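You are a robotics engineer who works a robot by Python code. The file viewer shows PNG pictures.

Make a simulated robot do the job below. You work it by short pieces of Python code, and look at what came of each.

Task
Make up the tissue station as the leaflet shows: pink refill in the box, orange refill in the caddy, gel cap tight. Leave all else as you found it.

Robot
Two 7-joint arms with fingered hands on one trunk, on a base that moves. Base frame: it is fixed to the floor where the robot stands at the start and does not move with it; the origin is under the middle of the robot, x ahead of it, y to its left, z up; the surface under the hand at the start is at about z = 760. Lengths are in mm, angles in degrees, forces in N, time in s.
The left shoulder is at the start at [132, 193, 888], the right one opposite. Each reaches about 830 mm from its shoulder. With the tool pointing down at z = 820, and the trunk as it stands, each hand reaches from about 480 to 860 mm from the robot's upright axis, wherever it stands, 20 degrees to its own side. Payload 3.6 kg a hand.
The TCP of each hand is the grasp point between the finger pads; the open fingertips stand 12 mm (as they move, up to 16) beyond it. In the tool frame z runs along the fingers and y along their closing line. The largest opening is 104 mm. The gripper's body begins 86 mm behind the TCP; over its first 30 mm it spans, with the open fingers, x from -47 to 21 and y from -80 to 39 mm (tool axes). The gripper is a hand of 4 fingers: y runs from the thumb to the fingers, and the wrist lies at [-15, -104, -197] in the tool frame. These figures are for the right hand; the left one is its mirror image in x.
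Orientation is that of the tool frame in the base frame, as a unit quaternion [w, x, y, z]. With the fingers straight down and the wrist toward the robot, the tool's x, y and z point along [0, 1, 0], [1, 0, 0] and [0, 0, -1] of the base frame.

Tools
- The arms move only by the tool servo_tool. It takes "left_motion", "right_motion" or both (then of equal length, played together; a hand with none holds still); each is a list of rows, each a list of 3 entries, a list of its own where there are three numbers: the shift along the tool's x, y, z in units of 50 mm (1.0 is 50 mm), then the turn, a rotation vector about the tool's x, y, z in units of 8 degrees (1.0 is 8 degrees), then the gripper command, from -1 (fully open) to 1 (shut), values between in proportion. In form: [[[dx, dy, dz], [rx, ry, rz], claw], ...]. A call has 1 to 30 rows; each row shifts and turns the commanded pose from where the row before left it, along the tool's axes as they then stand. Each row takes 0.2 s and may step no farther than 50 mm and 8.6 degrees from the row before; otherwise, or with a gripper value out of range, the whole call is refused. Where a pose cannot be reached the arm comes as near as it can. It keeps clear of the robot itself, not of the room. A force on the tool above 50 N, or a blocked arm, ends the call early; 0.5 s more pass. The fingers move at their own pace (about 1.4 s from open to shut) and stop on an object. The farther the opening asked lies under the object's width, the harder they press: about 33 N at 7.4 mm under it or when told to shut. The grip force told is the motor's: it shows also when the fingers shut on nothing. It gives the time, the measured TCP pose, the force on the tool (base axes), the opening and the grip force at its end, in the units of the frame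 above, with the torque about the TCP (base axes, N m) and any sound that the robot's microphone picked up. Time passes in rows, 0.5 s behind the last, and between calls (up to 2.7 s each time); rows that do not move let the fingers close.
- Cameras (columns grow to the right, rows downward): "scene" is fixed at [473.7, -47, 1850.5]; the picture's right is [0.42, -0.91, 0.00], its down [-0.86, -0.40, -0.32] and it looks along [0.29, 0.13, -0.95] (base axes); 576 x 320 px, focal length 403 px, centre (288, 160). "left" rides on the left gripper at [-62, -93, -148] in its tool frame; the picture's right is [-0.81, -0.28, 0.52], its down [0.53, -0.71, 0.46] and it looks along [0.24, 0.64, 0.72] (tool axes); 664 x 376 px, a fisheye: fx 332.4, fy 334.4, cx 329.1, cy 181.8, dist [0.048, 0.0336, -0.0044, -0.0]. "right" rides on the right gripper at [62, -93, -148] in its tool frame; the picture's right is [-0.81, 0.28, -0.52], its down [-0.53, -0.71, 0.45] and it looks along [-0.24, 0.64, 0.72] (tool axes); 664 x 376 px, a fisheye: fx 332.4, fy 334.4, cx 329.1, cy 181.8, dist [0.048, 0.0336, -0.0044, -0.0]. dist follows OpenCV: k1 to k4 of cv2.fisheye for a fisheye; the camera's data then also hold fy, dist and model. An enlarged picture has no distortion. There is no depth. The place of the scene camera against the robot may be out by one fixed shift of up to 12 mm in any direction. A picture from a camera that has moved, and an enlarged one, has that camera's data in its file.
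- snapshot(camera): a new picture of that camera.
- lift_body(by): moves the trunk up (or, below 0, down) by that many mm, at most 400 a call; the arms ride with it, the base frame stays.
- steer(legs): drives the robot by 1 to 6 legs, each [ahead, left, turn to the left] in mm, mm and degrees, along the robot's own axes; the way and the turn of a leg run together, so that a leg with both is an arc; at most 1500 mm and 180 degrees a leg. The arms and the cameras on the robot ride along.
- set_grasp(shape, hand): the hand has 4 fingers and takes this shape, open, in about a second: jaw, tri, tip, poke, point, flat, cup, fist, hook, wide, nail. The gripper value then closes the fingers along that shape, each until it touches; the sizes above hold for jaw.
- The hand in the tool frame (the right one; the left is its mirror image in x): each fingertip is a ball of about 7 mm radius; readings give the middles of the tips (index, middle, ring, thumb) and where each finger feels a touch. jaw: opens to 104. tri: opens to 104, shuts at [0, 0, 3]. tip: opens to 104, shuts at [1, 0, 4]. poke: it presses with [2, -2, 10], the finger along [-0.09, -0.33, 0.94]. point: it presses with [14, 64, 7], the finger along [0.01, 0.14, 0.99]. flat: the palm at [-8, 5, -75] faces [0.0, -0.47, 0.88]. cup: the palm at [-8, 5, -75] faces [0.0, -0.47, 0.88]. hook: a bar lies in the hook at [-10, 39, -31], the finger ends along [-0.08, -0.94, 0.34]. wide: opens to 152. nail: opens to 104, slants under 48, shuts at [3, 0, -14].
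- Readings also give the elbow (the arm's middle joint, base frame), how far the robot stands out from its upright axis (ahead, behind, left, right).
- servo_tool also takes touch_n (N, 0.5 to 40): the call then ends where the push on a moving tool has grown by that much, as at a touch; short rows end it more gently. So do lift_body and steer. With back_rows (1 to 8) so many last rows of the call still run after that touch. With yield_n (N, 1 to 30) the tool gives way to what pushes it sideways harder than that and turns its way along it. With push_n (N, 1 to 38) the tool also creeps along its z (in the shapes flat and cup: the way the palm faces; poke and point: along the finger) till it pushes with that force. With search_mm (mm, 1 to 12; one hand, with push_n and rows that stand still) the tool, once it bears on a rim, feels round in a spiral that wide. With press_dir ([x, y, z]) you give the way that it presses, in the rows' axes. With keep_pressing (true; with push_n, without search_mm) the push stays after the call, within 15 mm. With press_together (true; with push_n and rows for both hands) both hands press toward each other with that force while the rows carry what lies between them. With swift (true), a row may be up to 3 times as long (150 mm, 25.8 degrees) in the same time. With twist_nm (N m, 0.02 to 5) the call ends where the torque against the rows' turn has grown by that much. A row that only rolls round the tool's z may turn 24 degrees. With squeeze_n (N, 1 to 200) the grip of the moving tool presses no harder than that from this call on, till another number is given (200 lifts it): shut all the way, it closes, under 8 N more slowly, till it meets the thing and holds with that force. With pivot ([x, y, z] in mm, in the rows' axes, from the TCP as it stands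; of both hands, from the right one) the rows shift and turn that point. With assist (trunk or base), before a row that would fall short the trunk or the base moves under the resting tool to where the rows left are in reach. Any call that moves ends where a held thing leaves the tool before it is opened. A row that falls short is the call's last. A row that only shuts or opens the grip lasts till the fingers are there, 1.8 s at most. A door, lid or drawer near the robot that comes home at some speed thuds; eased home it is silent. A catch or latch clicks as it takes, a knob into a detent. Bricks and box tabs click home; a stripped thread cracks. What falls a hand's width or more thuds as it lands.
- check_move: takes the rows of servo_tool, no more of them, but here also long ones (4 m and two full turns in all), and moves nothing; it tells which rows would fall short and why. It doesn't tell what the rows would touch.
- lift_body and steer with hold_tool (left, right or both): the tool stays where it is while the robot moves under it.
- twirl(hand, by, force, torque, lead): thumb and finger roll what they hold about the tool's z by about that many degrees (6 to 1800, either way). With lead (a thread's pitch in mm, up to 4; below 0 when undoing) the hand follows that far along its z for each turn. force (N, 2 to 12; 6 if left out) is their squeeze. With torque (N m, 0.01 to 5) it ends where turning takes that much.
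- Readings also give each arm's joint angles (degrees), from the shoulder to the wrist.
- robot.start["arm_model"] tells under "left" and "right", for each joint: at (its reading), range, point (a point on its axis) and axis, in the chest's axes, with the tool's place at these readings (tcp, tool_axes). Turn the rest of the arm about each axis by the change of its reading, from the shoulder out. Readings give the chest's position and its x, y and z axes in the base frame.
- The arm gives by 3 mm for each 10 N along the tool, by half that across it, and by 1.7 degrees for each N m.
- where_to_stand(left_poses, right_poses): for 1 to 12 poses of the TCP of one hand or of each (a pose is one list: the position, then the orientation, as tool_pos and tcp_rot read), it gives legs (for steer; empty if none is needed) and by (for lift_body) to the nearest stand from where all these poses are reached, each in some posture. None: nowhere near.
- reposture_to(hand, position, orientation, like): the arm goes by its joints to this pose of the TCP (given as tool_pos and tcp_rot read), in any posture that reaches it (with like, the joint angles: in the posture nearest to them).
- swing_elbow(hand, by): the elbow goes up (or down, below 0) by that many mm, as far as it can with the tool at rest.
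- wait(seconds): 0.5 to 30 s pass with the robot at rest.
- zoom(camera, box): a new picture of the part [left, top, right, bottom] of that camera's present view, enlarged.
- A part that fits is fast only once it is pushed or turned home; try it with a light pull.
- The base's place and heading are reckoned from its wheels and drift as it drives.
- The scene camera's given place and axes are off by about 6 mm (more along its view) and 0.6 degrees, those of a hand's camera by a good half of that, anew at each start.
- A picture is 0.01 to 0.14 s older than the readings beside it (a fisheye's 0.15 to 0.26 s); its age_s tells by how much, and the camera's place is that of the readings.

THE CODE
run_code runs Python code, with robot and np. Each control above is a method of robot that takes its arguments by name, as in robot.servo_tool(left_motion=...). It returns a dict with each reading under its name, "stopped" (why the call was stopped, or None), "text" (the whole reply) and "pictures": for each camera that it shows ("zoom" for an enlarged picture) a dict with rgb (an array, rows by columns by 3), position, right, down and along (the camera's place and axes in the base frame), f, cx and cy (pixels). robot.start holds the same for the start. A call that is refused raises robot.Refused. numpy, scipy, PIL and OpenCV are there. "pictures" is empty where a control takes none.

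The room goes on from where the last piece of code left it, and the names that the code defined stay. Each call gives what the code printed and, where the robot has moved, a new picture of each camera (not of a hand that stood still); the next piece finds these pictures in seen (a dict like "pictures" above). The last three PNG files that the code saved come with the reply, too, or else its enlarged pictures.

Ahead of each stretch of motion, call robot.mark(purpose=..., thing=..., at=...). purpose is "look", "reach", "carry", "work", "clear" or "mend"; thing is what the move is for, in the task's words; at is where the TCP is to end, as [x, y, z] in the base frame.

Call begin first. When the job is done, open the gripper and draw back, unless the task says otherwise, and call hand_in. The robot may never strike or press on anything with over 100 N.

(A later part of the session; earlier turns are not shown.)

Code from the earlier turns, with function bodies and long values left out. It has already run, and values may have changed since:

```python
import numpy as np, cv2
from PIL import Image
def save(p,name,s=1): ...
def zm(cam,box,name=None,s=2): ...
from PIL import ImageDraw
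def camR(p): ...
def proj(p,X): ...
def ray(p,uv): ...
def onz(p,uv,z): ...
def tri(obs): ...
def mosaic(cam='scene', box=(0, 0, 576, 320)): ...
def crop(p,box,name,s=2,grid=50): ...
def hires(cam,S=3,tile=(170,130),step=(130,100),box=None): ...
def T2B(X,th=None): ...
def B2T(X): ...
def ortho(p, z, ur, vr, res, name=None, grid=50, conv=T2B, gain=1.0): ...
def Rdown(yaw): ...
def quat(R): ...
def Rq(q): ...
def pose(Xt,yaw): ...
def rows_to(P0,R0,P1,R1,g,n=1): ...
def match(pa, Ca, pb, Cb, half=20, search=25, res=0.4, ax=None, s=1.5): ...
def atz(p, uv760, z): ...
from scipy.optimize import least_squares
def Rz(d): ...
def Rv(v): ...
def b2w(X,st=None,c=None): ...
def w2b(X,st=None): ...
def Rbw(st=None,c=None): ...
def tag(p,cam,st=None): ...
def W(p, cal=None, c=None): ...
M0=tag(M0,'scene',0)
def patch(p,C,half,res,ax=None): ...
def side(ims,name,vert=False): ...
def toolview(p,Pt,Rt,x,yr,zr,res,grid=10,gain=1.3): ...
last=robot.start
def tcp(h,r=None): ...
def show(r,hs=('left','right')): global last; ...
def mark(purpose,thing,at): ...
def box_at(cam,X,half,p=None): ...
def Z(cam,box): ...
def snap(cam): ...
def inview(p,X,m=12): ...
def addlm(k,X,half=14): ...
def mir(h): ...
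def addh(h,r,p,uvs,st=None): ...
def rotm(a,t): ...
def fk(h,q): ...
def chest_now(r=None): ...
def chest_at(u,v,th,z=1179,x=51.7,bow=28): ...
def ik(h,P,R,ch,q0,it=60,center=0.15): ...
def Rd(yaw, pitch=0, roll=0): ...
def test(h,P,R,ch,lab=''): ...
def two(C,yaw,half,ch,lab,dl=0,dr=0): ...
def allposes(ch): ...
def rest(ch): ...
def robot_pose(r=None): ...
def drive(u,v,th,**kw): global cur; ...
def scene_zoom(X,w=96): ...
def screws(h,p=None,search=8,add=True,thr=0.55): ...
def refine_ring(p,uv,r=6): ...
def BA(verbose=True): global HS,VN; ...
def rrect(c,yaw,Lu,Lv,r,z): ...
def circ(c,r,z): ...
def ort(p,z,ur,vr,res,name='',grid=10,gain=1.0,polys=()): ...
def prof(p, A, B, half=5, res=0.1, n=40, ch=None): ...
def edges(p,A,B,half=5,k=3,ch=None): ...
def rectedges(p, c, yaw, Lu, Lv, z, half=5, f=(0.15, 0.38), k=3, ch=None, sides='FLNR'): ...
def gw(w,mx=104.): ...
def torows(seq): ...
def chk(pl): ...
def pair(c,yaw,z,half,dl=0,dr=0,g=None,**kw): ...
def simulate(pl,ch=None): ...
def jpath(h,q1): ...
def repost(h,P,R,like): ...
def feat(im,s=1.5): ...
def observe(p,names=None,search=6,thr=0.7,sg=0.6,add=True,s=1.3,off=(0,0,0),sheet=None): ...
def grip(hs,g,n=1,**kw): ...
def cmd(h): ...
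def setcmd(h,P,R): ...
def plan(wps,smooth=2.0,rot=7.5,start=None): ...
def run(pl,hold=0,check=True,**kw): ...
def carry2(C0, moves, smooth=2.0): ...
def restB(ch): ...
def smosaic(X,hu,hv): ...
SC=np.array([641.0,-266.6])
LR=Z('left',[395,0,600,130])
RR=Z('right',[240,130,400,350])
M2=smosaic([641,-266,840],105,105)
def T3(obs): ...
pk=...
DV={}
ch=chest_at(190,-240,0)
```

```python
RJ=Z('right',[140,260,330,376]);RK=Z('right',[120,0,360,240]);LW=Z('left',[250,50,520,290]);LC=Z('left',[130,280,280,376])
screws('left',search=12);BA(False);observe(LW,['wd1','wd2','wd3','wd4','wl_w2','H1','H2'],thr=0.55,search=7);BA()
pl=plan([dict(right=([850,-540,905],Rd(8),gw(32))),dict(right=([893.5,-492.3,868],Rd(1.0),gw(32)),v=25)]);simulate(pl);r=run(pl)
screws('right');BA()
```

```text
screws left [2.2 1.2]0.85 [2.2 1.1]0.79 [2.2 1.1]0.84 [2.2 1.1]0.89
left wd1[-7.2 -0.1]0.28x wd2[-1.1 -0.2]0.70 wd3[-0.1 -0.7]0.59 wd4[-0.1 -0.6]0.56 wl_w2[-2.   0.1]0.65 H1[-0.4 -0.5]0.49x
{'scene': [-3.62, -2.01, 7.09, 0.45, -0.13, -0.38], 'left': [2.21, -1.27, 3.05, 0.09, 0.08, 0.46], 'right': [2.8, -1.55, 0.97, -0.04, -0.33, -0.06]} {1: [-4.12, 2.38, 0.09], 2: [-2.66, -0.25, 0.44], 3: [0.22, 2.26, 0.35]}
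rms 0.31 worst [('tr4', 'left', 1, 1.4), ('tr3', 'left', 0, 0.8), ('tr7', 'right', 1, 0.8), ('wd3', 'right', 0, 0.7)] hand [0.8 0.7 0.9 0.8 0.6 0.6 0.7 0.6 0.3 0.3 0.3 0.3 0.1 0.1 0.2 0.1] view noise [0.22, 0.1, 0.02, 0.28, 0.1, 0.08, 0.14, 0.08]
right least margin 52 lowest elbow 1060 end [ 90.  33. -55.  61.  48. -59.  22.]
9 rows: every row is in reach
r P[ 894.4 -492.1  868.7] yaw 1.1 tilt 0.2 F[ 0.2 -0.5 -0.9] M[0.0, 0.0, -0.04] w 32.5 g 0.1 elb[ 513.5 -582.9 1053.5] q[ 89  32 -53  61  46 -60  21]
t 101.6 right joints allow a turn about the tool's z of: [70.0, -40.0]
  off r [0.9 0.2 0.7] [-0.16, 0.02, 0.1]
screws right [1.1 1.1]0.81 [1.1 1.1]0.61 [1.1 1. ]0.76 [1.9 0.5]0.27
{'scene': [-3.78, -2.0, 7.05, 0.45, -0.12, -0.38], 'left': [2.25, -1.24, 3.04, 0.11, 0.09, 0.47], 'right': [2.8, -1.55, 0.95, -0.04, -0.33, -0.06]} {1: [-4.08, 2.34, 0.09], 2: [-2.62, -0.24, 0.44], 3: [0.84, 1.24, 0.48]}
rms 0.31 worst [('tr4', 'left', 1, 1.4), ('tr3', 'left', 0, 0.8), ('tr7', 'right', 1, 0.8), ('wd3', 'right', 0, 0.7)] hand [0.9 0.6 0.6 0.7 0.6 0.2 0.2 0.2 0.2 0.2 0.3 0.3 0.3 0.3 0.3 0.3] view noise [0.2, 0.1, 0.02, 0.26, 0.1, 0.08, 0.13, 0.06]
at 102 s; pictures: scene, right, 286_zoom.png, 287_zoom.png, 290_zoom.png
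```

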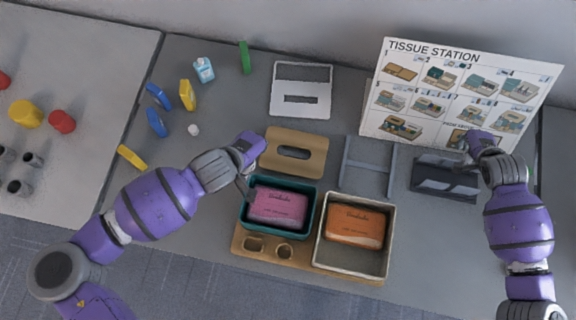

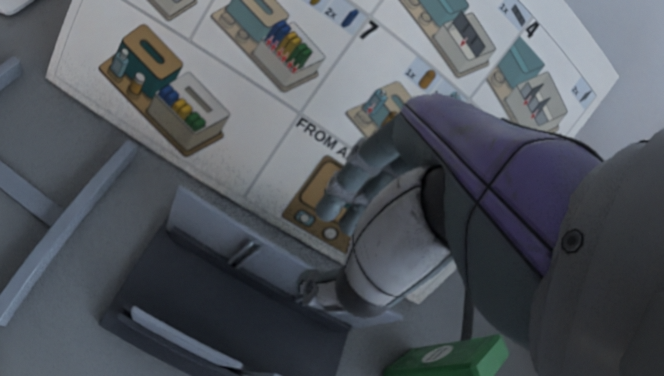

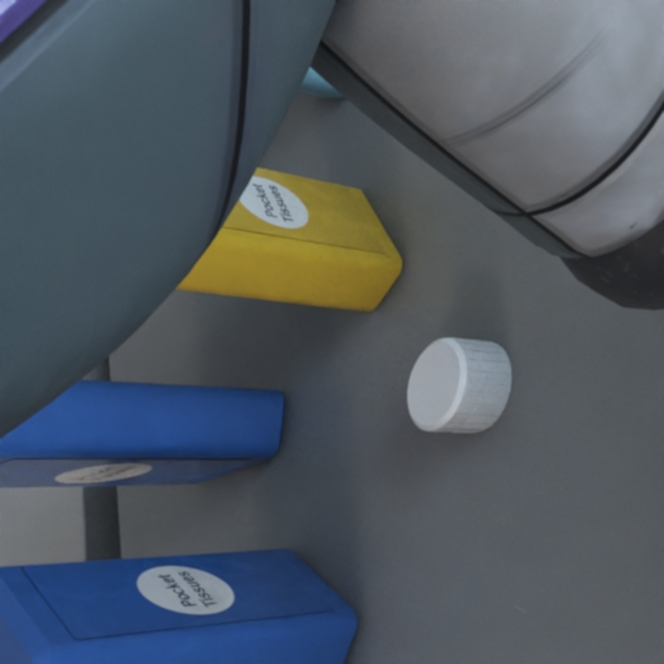

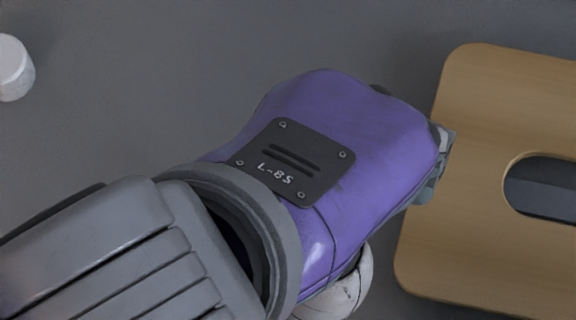

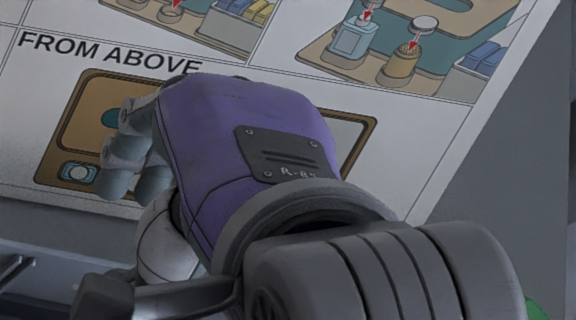

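```python
def plate(c,yaw,L,z0,z1,t=0):
    M=Rz(yaw);C=np.array([c[0],c[1],0.]);return np.array([C+M@[t,s*L/2,0]+[0,0,z] for s,z in ((1,z0),(1,z1),(-1,z1),(-1,z0),(1,z0))])
def over(p,polys,name=None,s=1.5,box=None,gain=1.2):
    im=(np.asarray(p['rgb'])*float(gain)).clip(0,255).astype('uint8');h,w=im.shape[:2];x0,y0,x1,y1=box or (0,0,w,h)
    I=Image.fromarray(im).crop((x0,y0,x1,y1)).resize((int((x1-x0)*s),int((y1-y0)*s)),Image.BICUBIC);d=ImageDraw.Draw(I);q=W(p)
    cols=[(0,255,0),(255,0,255),(0,255,255),(255,128,0),(255,255,255)]
    for i,L in enumerate(polys):
        L=np.asarray(L,float)
        for a,b in zip(L[:-1],L[1:]):
            n=max(int(np.linalg.norm(proj(q,a)-proj(q,b))*s/5),1);n=min(n,600)
            for uv in proj(q,a+(b-a)*np.linspace(0,1,n+1)[:,None]):
                x,y=(uv[0]-x0+.5)*s-.5,(uv[1]-y0+.5)*s-.5;d.point([(round(x),round(y))],fill=cols[i%5])
    if name: I.save(name)
    return I
for k,(a,b) in pk.items(): DV[k],e=T3([(M0,a),(LR,b)])
print(DV['lTL'],onz(W(M0),(2935,1003.5),DV['lTL'][2]),DV['lBL'])
Ra=Z('right',[150,170,420,345])
over(Ra,[plate([892.2,-492.4],1.0,170.8,769.5,841.5)],'a.png',2,gain=1.6)
```

```text
[ 890.7 -407.   841.8] [ 893.7 -577.5  841.8] [ 891.3 -406.7  770.1]
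at 102 s; pictures: a.png
```

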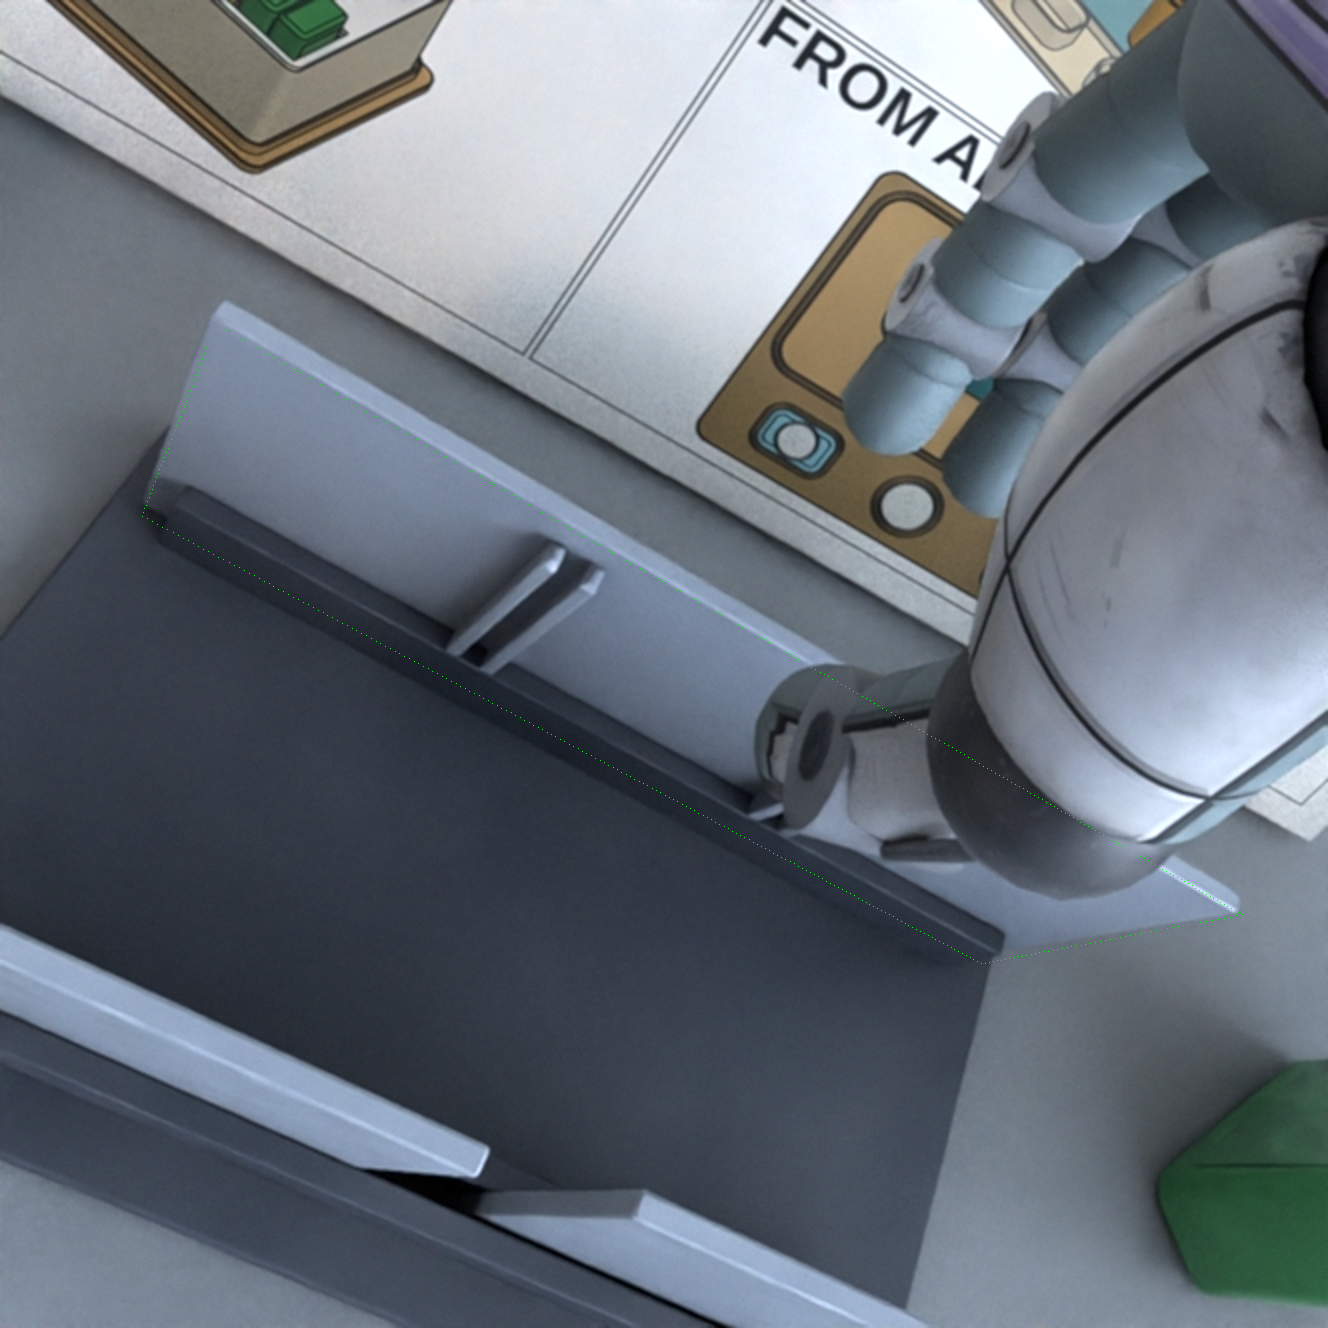

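```python
mark('reach','long divider',[893.6,-492.4,833.5])
r=run(plan([dict(right=([893.3,-492.4,833],Rd(1.0),gw(22)),v=12)],1.0))
r=grip('right',1.0,squeeze_n=12)
```

```text
4 rows: every row is in reach
r P[ 895.  -493.4  834.3] yaw 1.2 tilt 0.2 F[-0.2 -0.7 -0.1] M[0.02, -0.02, 0.02] w 20.6 g 0.0 elb[ 508.2 -577.9 1044.5] q[ 87  31 -55  58  46 -55  21]
t 102.8 right joints allow a turn about the tool's z of: [70.0, -40.0]
  off r [ 1.7 -1.   1.3] [-0.16, 0.01, 0.23]
r P[ 894.9 -493.5  834.3] yaw 1.4 tilt 0.3 F[-0.1  0.2 -0.9] M[-0.01, 0.0, 0.11] w 0.0 g 11.7 elb[ 508.2 -577.9 1044.5] q[ 87  31 -55  58  46 -55  21]
t 104.2 left_mean force: [0.24, -0.03, 0.21] | right_mean force: [0.17, -0.03, 0.11] | right_touch: [[6.0, 0.8, 3.7], [-11.2, 0.8, 2.9], [-28.0, 0.4, 0.3], [0.0, -1.9, 3.3]] | right joints allow a turn about the tool's z of: [70.0, -40.0]
  tips [[6.0, 4.3, 4.4], [-10.9, 6.5, 2.7], [-28.2, 5.1, 1.1], [0.2, -7.4, 3.0]]
at 104 s; pictures: scene, right
```

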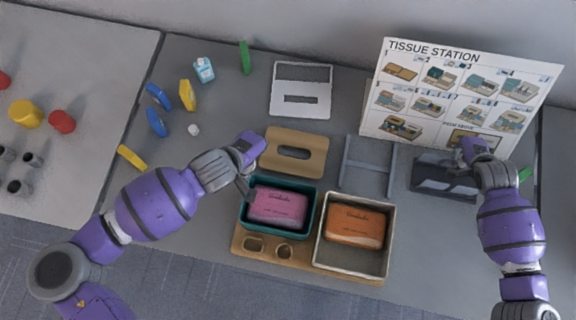

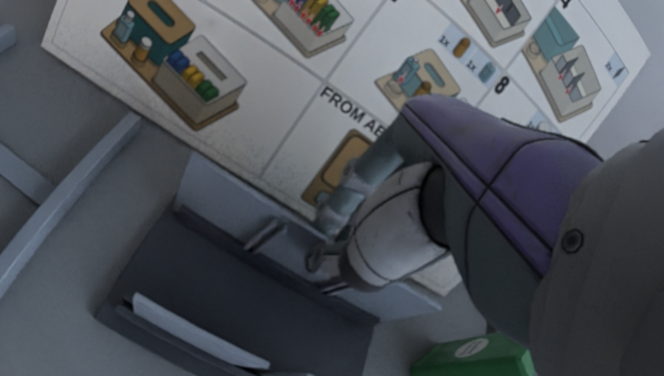

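```python
P,R=cmd('right')
mark('carry','long divider',[617,-266.6,925])
pl=plan([dict(right=(P+[0,0,24],None,1),v=9),dict(right=(P+[-12,5,103],None,1),v=28),dict(right=([635,-285,938],Rd(0.8),1),v=38),dict(right=([616.5,-266.6,924],Rd(0.76),1),v=15)]);simulate(pl)
r=run(pl,hold=1)
```

```text
right least margin 11 lowest elbow 1046 end [  96.   31.  -80.  132.   37. -103.   89.]
18 rows: every row is in reach
r P[ 615.9 -265.2  925.4] yaw 0.8 tilt 0.3 F[-0.2 -0.1 -0.6] M[0.02, 0.03, -0.02] w 0.0 g 12.1 elb[ 505.3 -547.4 1010.5] q[  82   26  -66  132   28 -111   76]
t 108.1 right_touch: [[6.7, 2.4, 2.8], [-11.1, -0.5, 3.1], [-26.8, -3.1, 0.7], [-0.3, -2.4, 2.8]] | right joints allow a turn about the tool's z of: [80.0, -250.0]
  off r [-0.6  1.4  1.4] [-0.32, 0.03, 0.06]
at 108 s; pictures: scene, right
```

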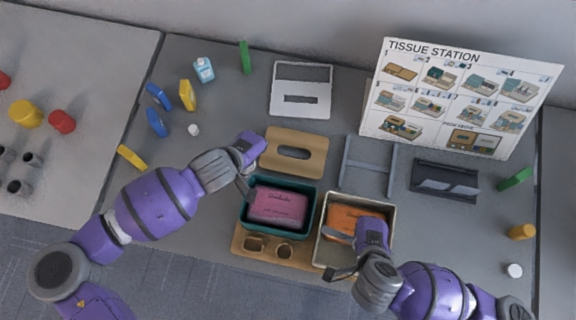

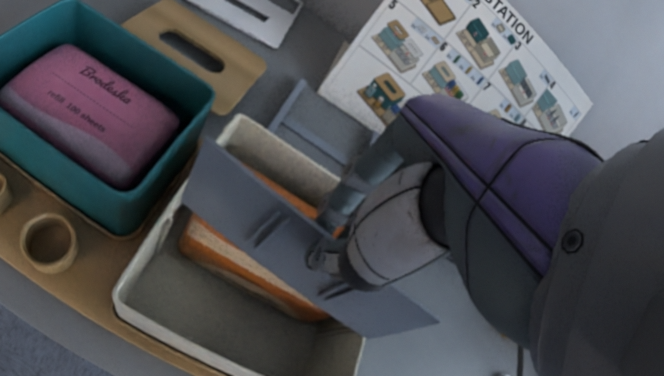

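```python
Ra=Z('right',[160,115,450,355]);Sa=smosaic([615,-266,880],45,105);La=Z('left',[520,0,664,160])
crop(Ra,(0,0,664,664),'a.png',2,20);crop(Sa,(0,0,Sa['rgb'].shape[1],Sa['rgb'].shape[0]),'b.png',2,20);save(La,'c.png',1)
```

```text
at 108 s; pictures: a.png, b.png, c.png
```

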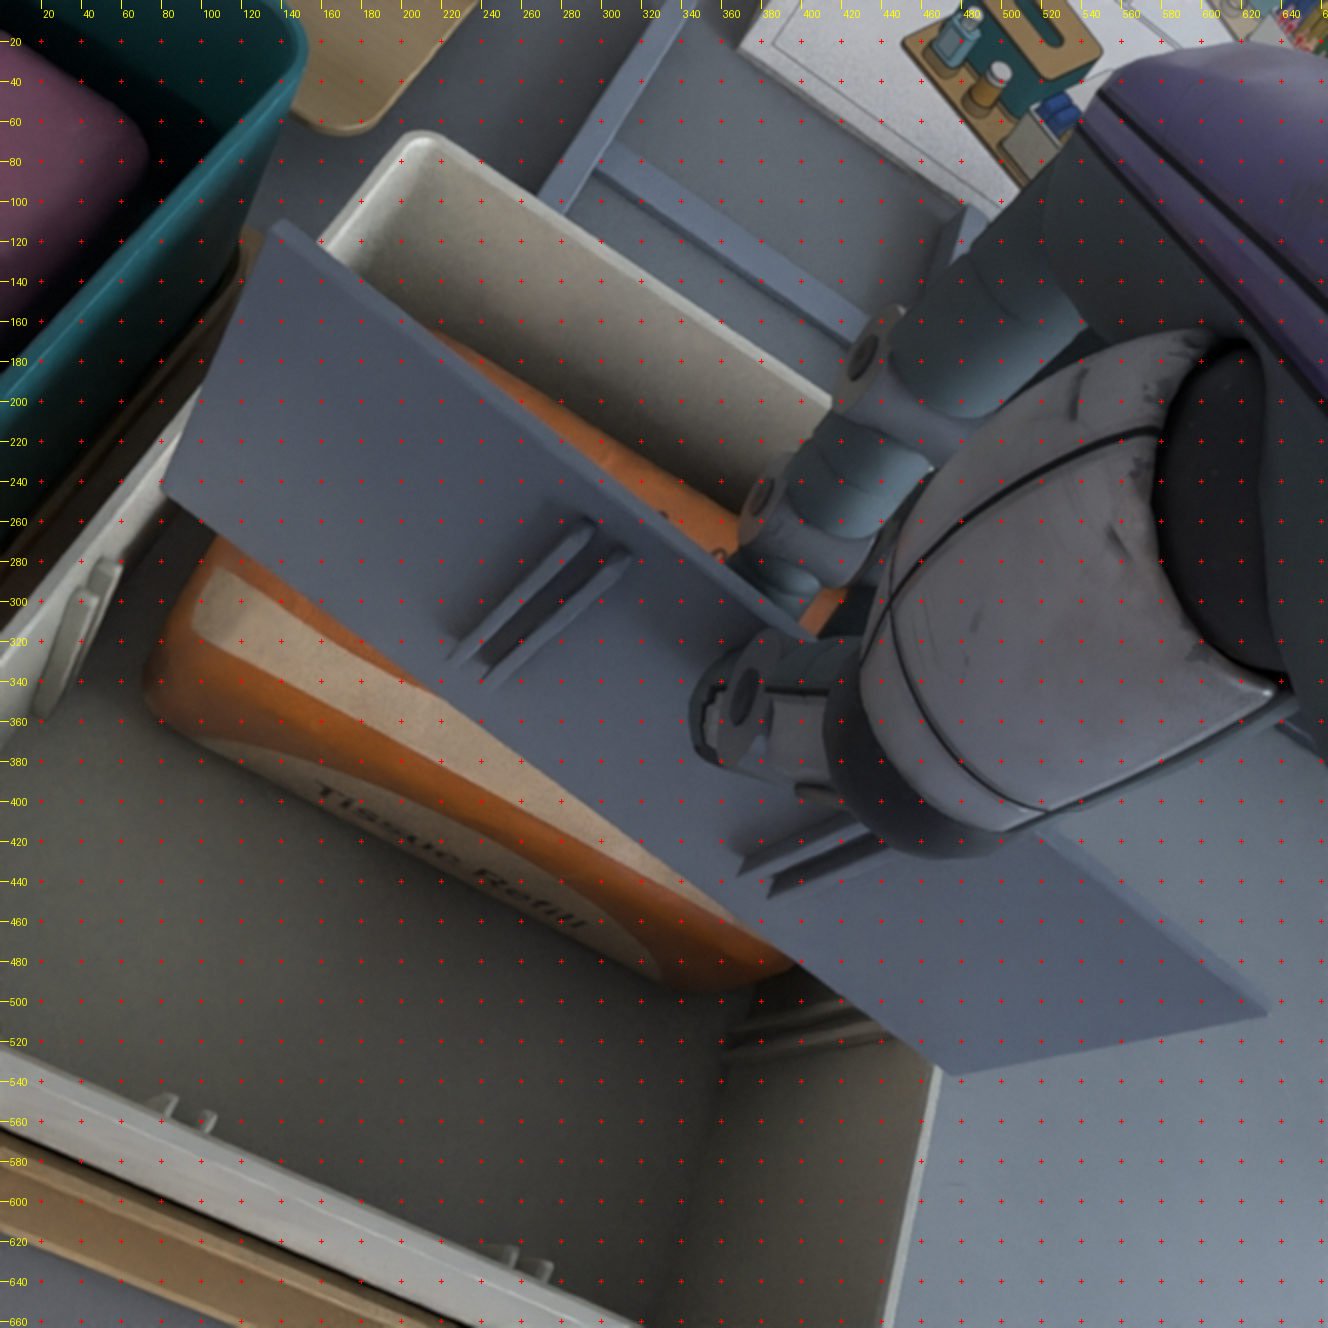

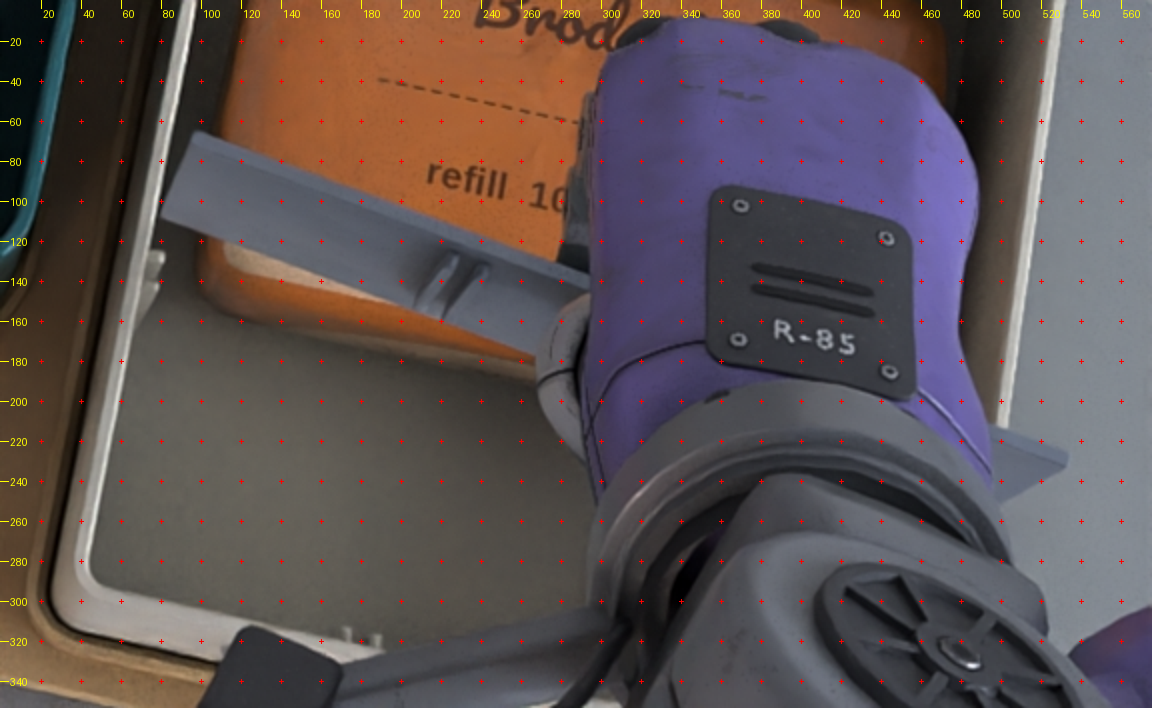

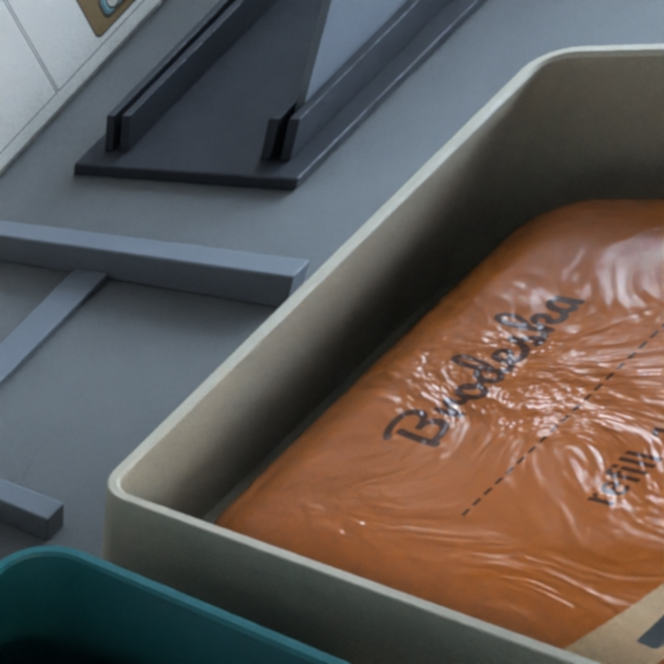

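```python
def fitpose(obs,P0,R0=np.eye(3),dims=None,model=None,d0=()):
    # obs: (pic, uv, model point or function of dims)
    Ws={id(p):W(p) for p,_,_ in obs}
    def f(x):
        R=Rv(x[3:6])@R0;out=[]
        for p,uv,m in obs:
            q=Ws[id(p)];X=x[:3]+R@(m(x[6:]) if callable(m) else np.array(m,float));out+=list(np.cross(X-q['position'],ray(q,uv)))
        return np.array(out+[(x[6+i]-d0[i][0])/d0[i][1]*0.3 for i in range(len(d0))])
    r=least_squares(f,np.concatenate([P0,np.zeros(3),[d[0] for d in d0]]))
    R=Rv(r.x[3:6])@R0;print('pos',r.x[:3],'rotvec',np.round(r.x[3:6],2).tolist(),'dims',r.x[6:],'res',np.linalg.norm(r.fun[:3*len(obs)].reshape(-1,3),axis=1))
    return r.x[:3],R,r.x[6:]
cn=lambda s,t:(lambda d:np.array([-1.4,s*d[0]/2,t*d[1]]))
screws('right',Sa)
Pd,Rdv,dm=fitpose([(Ra,(134.5,114),cn(1,1)),(Ra,(80.5,245),cn(1,0)),(Ra,(633.5,507),cn(-1,1)),(Ra,(474,538),cn(-1,0)),(Sa,(94.5,70),cn(1,1)),(Sa,(79.5,107),cn(1,0)),(Sa,(532,231.5),cn(-1,1))],[616,-266,860],d0=[(171,1),(72,1)])
for a,b in [((54,283),(78.5,128)),((44,297),(76,143)),((85,548),(173,314)),((104,556),(187,318))]: print(T3([(Ra,a),(Sa,b)]))
print(last['right_fingertips'])
over(Ra,[rrect(SC,0.76,184.3,178.3,8,854.7),rrect(SC,0.76,179.7,173.7,6,854.7)],'a.png',1.5)
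```

```text
screws right [ 0.6 -0.7]0.92 [ 0.5 -0.7]0.86 [ 0.5 -0.8]0.89 [ 0.5 -0.8]0.84
pos [ 614.6 -266.   860.6] rotvec [-0.56, 2.03, -7.53] dims [170.8  73.5] res [0.2 0.1 0.5 0.2 0.2 0.2 0.5]
(array([ 618.2, -181.6,  839.9]), array([2.1, 2.1]))
(array([ 611.7, -181.9,  841.8]), array([2., 2.]))
(array([ 568. , -248.4,  707.6]), array([0.2, 0.2]))
(array([ 560.9, -248.3,  774.1]), array([0.6, 0.6]))
[[5.9, 7.0, 4.3], [-11.4, 4.6, 3.3], [-26.9, 3.1, 0.7], [1.3, -7.6, 3.1]]
at 108 s; pictures: a.png
```

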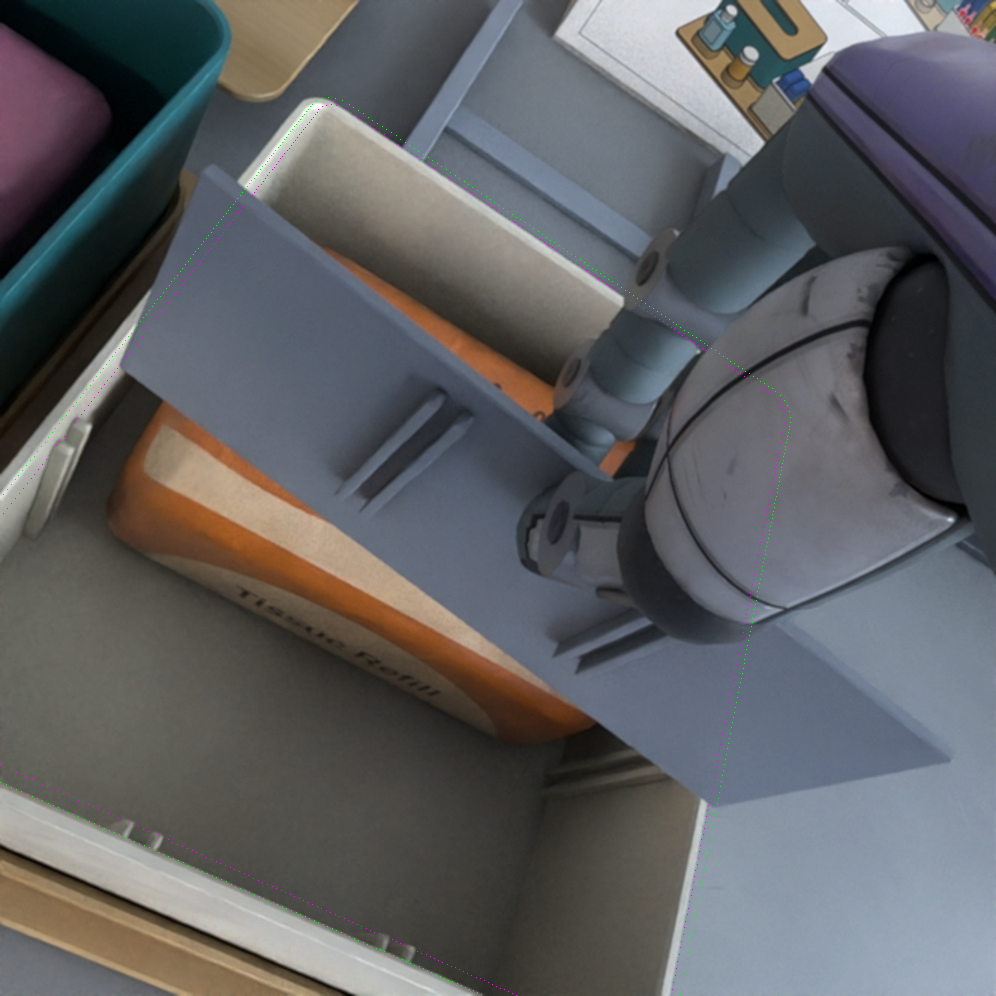

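```python
ribs=[((54,283),(78.5,128)),((44,297),(76,143)),((85,548),(173,314)),((104,556),(187,318))]
for a,b in ribs: print(onz(W(Ra),a,839),onz(W(Sa),b,839))
for p in (Ra,Sa): print(p['cam']);rectedges(p,SC,0.76,184.3,178.3,854.7,6,f=(0.2,0.42))
side([ort(p,839,(540,640),(-260,-170),0.14,'',10,1.3) for p in (Ra,Sa)],'a.png')
```

```text
[ 617.2 -179.8  839. ] [ 619.5 -183.4  839. ]
[ 611.4 -180.1  839. ] [ 613.3 -183.6  839. ]
[ 552.4 -233.3  839. ] [ 555.3 -235.7  839. ]
[ 552.6 -239.4  839. ] [ 555.1 -241.5  839. ]
right
  F ccw end [(-4.3, 4), (-2.8, -76), (-1.5, 4)] cw end [(-3.9, -5), (3.5, 1), (4.9, 1)]
  L ccw end [(-0.4, 5), (0.4, -24), (2.7, -30)] cw end [(-0.4, 25), (0.7, -44), (2.8, -74)]
  N ccw end [(-0.1, 15), (1.6, -11), (2.1, -11)] cw end [(0.1, 31), (0.6, 32), (3.0, -7)]
  R ccw end [(-3.7, 0), (-0.2, 0), (2.8, 0)] cw end [(-4.9, 84), (-2.8, -45), (-1.8, 3)]
scene
  F ccw end [] cw end []
  L ccw end [(-2.9, 155), (-2.0, -73), (3.3, -71)] cw end []
  N ccw end [(-5.5, -8), (-4.6, 0)] cw end [(-2.8, 69), (-1.1, -18), (-0.0, -17)]
  R ccw end [(-2.3, 78), (-0.9, 18), (-0.0, -87)] cw end [(-5.0, -4), (-1.5, 5), (1.6, 5)]
at 108 s; pictures: a.png
```

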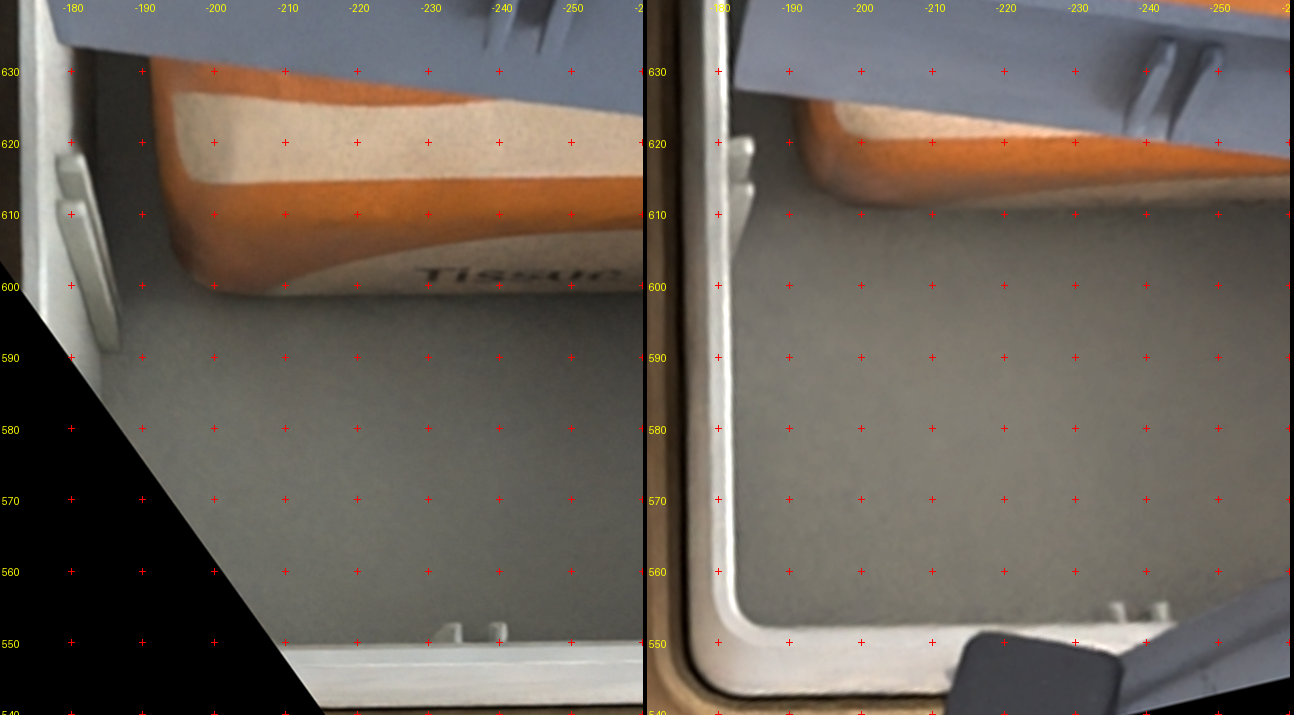

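```python
def shifted(p,d):
    q=dict(p);q['position']=np.asarray(p['position'],float)+Rbw(p['st']).T@np.array([d[0],d[1],d[2] if len(d)>2 else 0.]);return q
Rs=shifted(Ra,[2.5,-2.6])
Pd,Rdv,dm=fitpose([(Rs,(134.5,114),cn(1,1)),(Rs,(80.5,245),cn(1,0)),(Rs,(633.5,507),cn(-1,1)),(Rs,(474,538),cn(-1,0)),(Sa,(94.5,70),cn(1,1)),(Sa,(79.5,107),cn(1,0)),(Sa,(532,231.5),cn(-1,1))],[616,-266,860],d0=[(171,1),(72,1)])
Rs2=shifted(Ra,[0.6,-0.8]);Rs3=shifted(Ra,[2.2,-2.3])
Pd2,Rdv2,dm2=fitpose([(Rs2,(134.5,114),cn(1,1)),(Rs3,(80.5,245),cn(1,0)),(Rs2,(633.5,507),cn(-1,1)),(Rs3,(474,538),cn(-1,0)),(Sa,(94.5,70),cn(1,1)),(Sa,(79.5,107),cn(1,0)),(Sa,(532,231.5),cn(-1,1))],[616,-266,860],d0=[(171,1),(72,1)])
print(tcp('right')[0],cmd('right')[0])
```

```text
pos [ 615.1 -266.6  864.2] rotvec [-0.82, 1.69, -7.51] dims [168.9  72.7] res [1.7 1.5 0.2 0.2 1.3 1.8 0.4]
pos [ 615.5 -266.7  862.6] rotvec [-1.06, 1.34, -7.57] dims [170.   72.3] res [0.4 1.5 0.5 0.2 0.3 1.4 0.3]
[ 615.9 -265.2  925.4] [ 616.5 -266.6  924. ]
at 108 s; pictures: none, as the robot has not moved
```

```python
print(Ra['age_s'],Ra['position'])
r=robot.wait(seconds=0.5);show(r,['right'])
Ra=Z('right',[160,115,450,355]);print(Ra['age_s'],Ra['position'])
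rectedges(Ra,SC,0.76,184.3,178.3,854.7,6,f=(0.2,0.42))
```

```text
0.205 [ 553.7  -95.5 1073.2]
r P[ 616.2 -265.4  925.6] yaw 0.8 tilt 0.3 F[ 0.4  0.6 -0.7] M[-0.04, 0.01, -0.01] w 0.0 g 11.4 elb[ 501.  -548.1 1008.2] q[  82   26  -66  132   28 -111   76]
t 108.6 left_mean force: [0.03, 0.25, -0.42] | right_mean force: [-0.38, 0.07, -0.16] | right_touch: [[6.2, 2.3, 3.9], [-11.1, 0.3, 3.1], [-27.3, -2.8, -0.1], [-0.3, -1.7, 2.7]]
0.215 [ 554.1  -95.7 1073.5]
  F ccw end [(-2.0, 22), (2.1, -71), (3.4, 4)] cw end [(-3.5, -3), (-0.5, 0), (5.5, 1)]
  L ccw end [(-2.7, 7), (-1.6, -25), (0.6, -37)] cw end [(-2.6, 30), (-1.5, -47), (0.5, -74)]
  N ccw end [(-2.8, 34), (0.3, -15), (1.9, -11)] cw end [(-2.9, 40), (-2.2, 24), (5.7, -38)]
  R ccw end [(2.5, 0), (3.4, 0), (4.0, 0)] cw end [(-2.8, 7), (-1.2, 84), (1.0, -43)]
at 109 s; pictures: scene, 305_zoom.png
```

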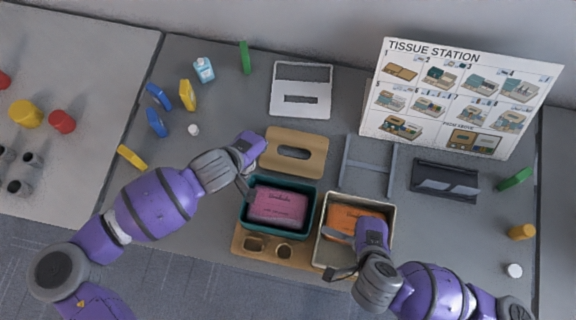

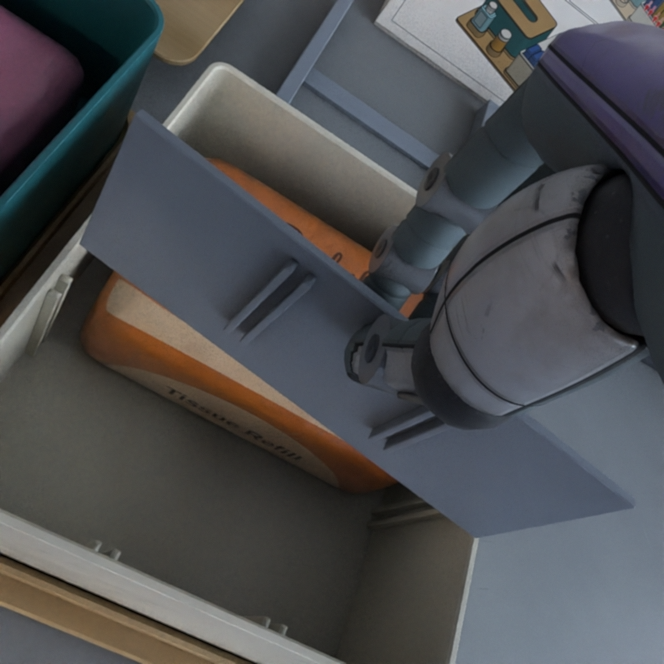

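```python
def moveobj(h,Po,Ro,Pn,Rn):
    # hand pose that takes a held thing from (Po,Ro) to (Pn,Rn)
    P,R=cmd(h);D=Rn@Ro.T;return np.asarray(Pn,float)+D@(P-np.asarray(Po,float)),D@R
Pd,Rdv,dm=fitpose([(Ra,(134.5,114),cn(1,1)),(Ra,(80.5,245),cn(1,0)),(Ra,(633.5,507),cn(-1,1)),(Ra,(474,538),cn(-1,0)),(Sa,(94.5,70),cn(1,1)),(Sa,(79.5,107),cn(1,0)),(Sa,(532,231.5),cn(-1,1))],[616,-266,860],d0=[(171,1),(72,1)])
P1,R1_=moveobj('right',Pd,Rdv,[617.1,-266.9,860],Rz(0.74))
mark('carry','long divider',P1-[0,0,88])
r=run(plan([dict(right=(P1,R1_,1),rot=3)],1.0))
r=run(plan([dict(right=(P1-[0,0,14],R1_,1),v=4)],0.5),hold=3,touch_n=2.5,check=False)
Ra=Z('right',[160,115,450,355]);Sa=smosaic([615,-266,870],45,105)
crop(Ra,(0,80,664,600),'a.png',2,20);crop(Sa,(0,0,Sa['rgb'].shape[1],Sa['rgb'].shape[0]),'b.png',2,20)
```

```text
pos [ 614.6 -265.9  861.3] rotvec [-0.54, 2.01, -7.52] dims [170.5  73.4] res [0.1 0.2 0.4 0.2 0.1 0.1 0.4]
4 rows: every row is in reach
r P[ 617.5 -266.2  923.2] yaw 9.0 tilt 2.1 F[ 0.3 -0.1  0. ] M[-0.02, 0.01, 0.03] w 0.0 g 12.5 elb[ 492.7 -570.1 1012.1] q[  81   31  -66  134   28 -103   70]
t 109.7 right_touch: [[6.5, 1.9, 4.4], [-9.6, -0.5, 3.8], [-27.4, -3.0, -1.0], [0.2, -2.0, 3.2]] | right joints allow a turn about the tool's z of: [80.0, -250.0]
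  off r [0.5 1.8 0.4] [0.08, -0.0, -0.01]
STOPPED stopped in row 4 (right hand): the force on the tool changed by as much as was asked; the commanded pose now lies on the row's line, as far along as the tool got
r P[ 619.  -266.6  917.2] yaw 9.0 tilt 2.3 F[-0.   0.4  0.1] M[-0.02, -0.04, -0.01] w 0.0 g 12.2 elb[ 491.5 -570.8 1008.3] q[  80   31  -67  134   27 -102   70]
t 111.0 right_touch: [[6.2, 2.1, 3.9], [-10.4, 0.8, 3.1], [-26.2, -3.2, -0.4], [-0.7, -2.5, 2.9]] | right joints allow a turn about the tool's z of: [80.0, -250.0] | stopped in row 4 (right hand): the force on the tool changed by as much as was asked; the commanded pose now lies on the row's line, as far along as the tool got
  off r [2.1 1.5 8.4] [0.07, -0.16, -0.01]
at 111 s; pictures: scene, right, a.png, b.png
```

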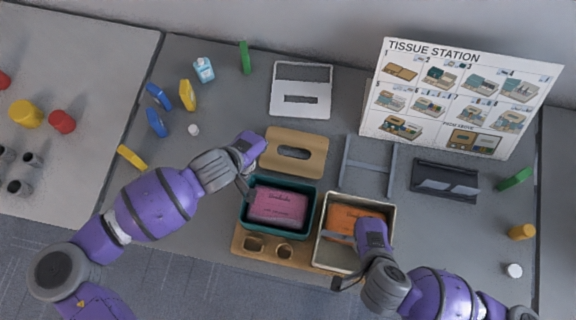

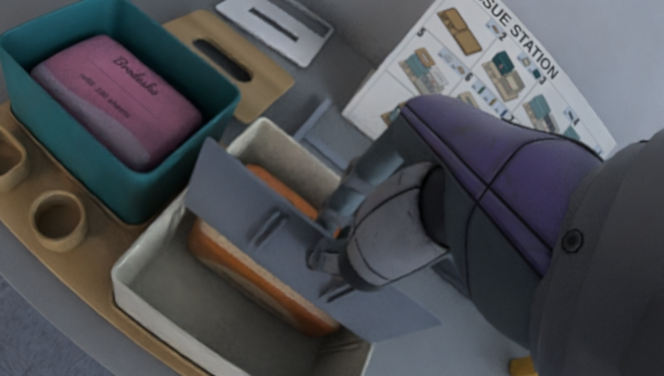

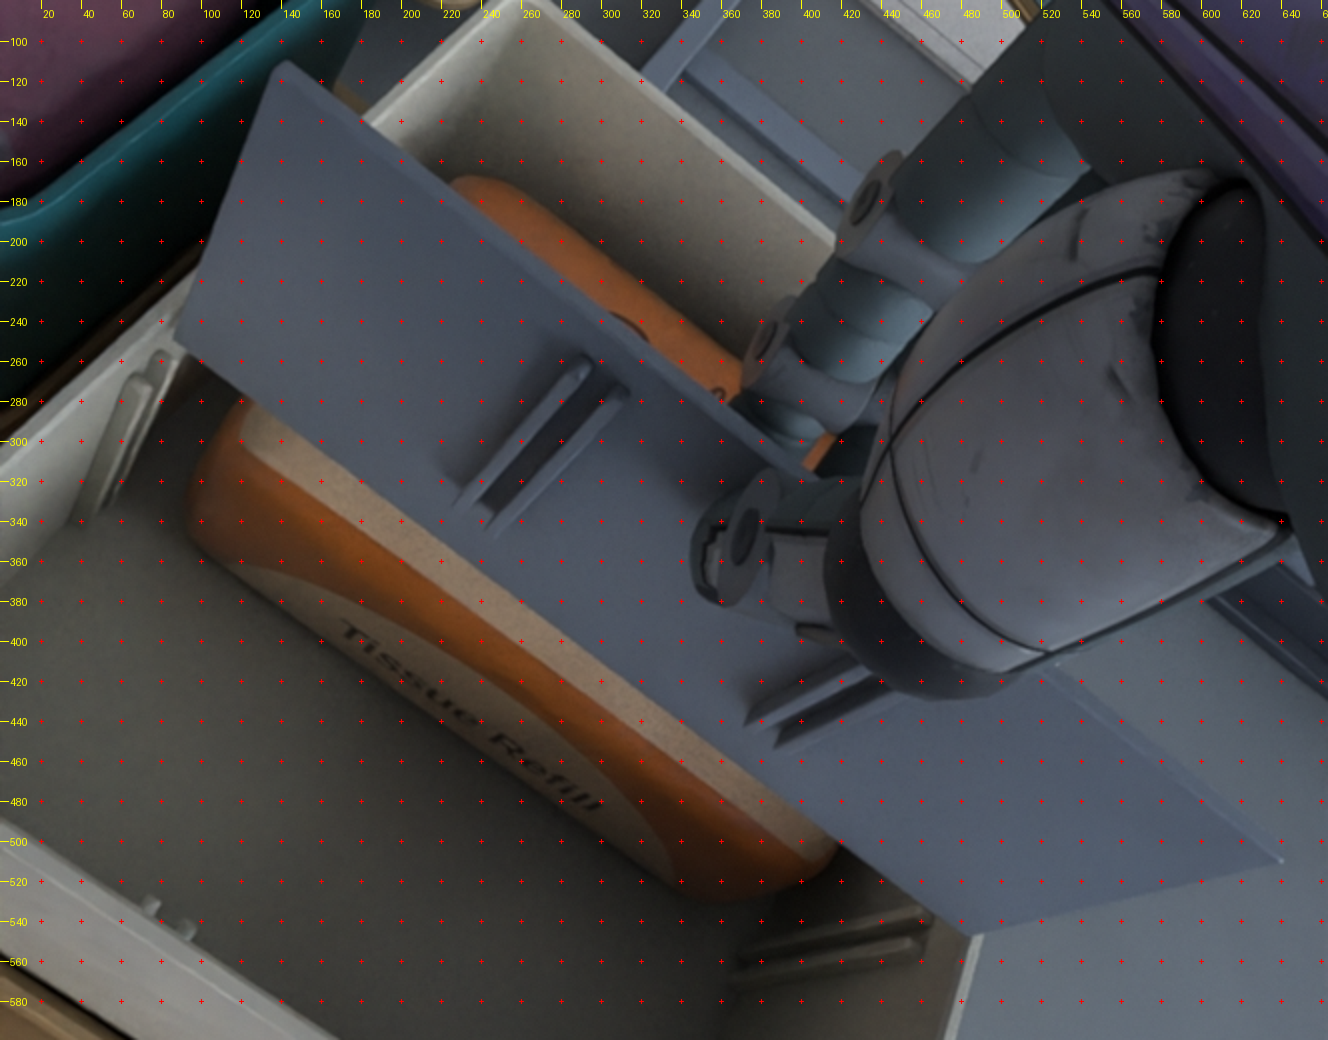

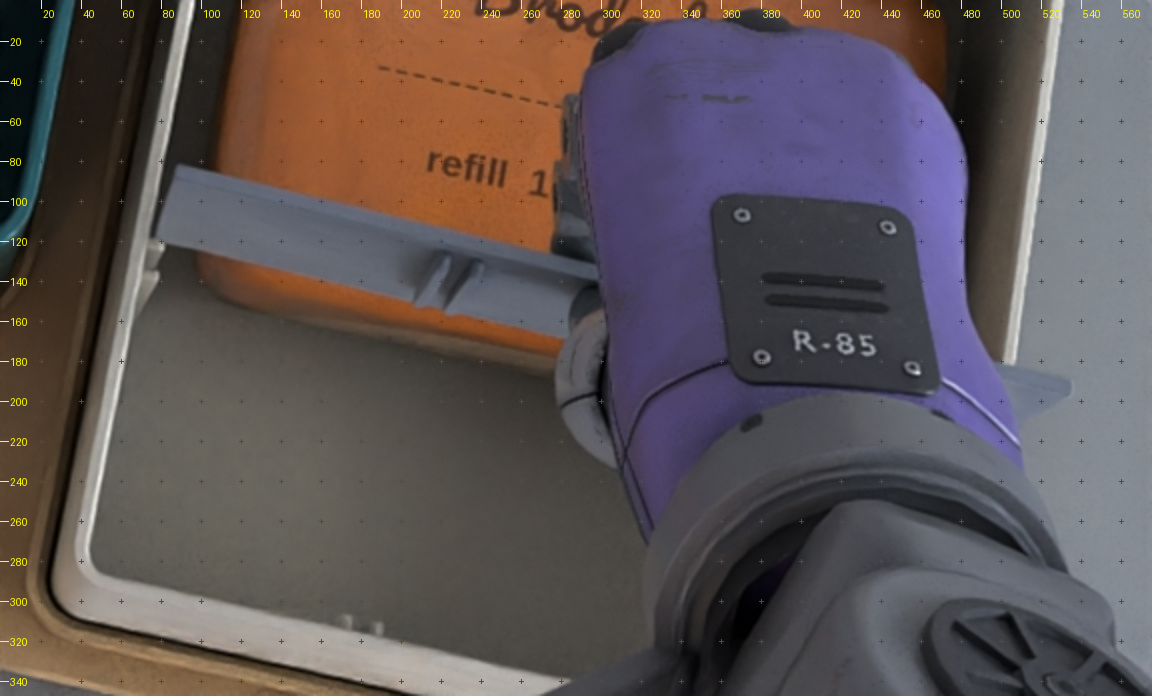

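```python
Pd,Rdv,dm=fitpose([(Ra,(135,115),cn(1,1)),(Ra,(86,249),cn(1,0)),(Ra,(641,511),cn(-1,1)),(Ra,(485.5,547.5),cn(-1,0)),(Sa,(87,87),cn(1,1)),(Sa,(77,118),cn(1,0)),(Sa,(535,196),cn(-1,1))],[616,-266,860],d0=[(171,1),(73,1)])
for s in (1,-1): print(Pd+Rdv@[0,s*dm[0]/2,0])
rectedges(Ra,SC,0.76,184.3,178.3,854.7,5,f=(0.2,0.42))
Rb=Z('right',[340,310,400,365]);Rc=Z('right',[160,180,220,235])
side([Image.fromarray(Rc['rgb']),Image.fromarray(Rb['rgb'])],'a.png')
side([ort(Rc,854.7,(600,635),(-197,-170),0.05,'',5,1.3),ort(Rb,854.7,(600,635),(-365,-338),0.05,'',5,1.3)],'b.png')
```

```text
pos [ 619.4 -267.9  854.4] rotvec [-1.93, 0.24, -0.78] dims [170.6  72.3] res [0.5 0.4 0.1 0.3 0.1 0.8 0.3]
[ 620.6 -182.7  851.6]
[ 618.3 -353.2  857.3]
  F ccw end [(-1.9, 19), (0.1, 7), (2.3, -65)] cw end [(-2.4, 0), (-0.5, 0), (2.1, 0)]
  L ccw end [(-3.5, 9), (-2.2, -32), (-0.0, -54)] cw end [(-3.3, 29), (-2.2, -52), (-0.1, -98)]
  N ccw end [] cw end [(-3.5, 22), (-3.1, 23), (-0.6, -12)]
  R ccw end [(-4.2, 1), (-1.8, 1), (1.9, 0)] cw end [(-0.8, 50), (0.6, 5), (1.4, -26)]
at 111 s; pictures: a.png, b.png
```

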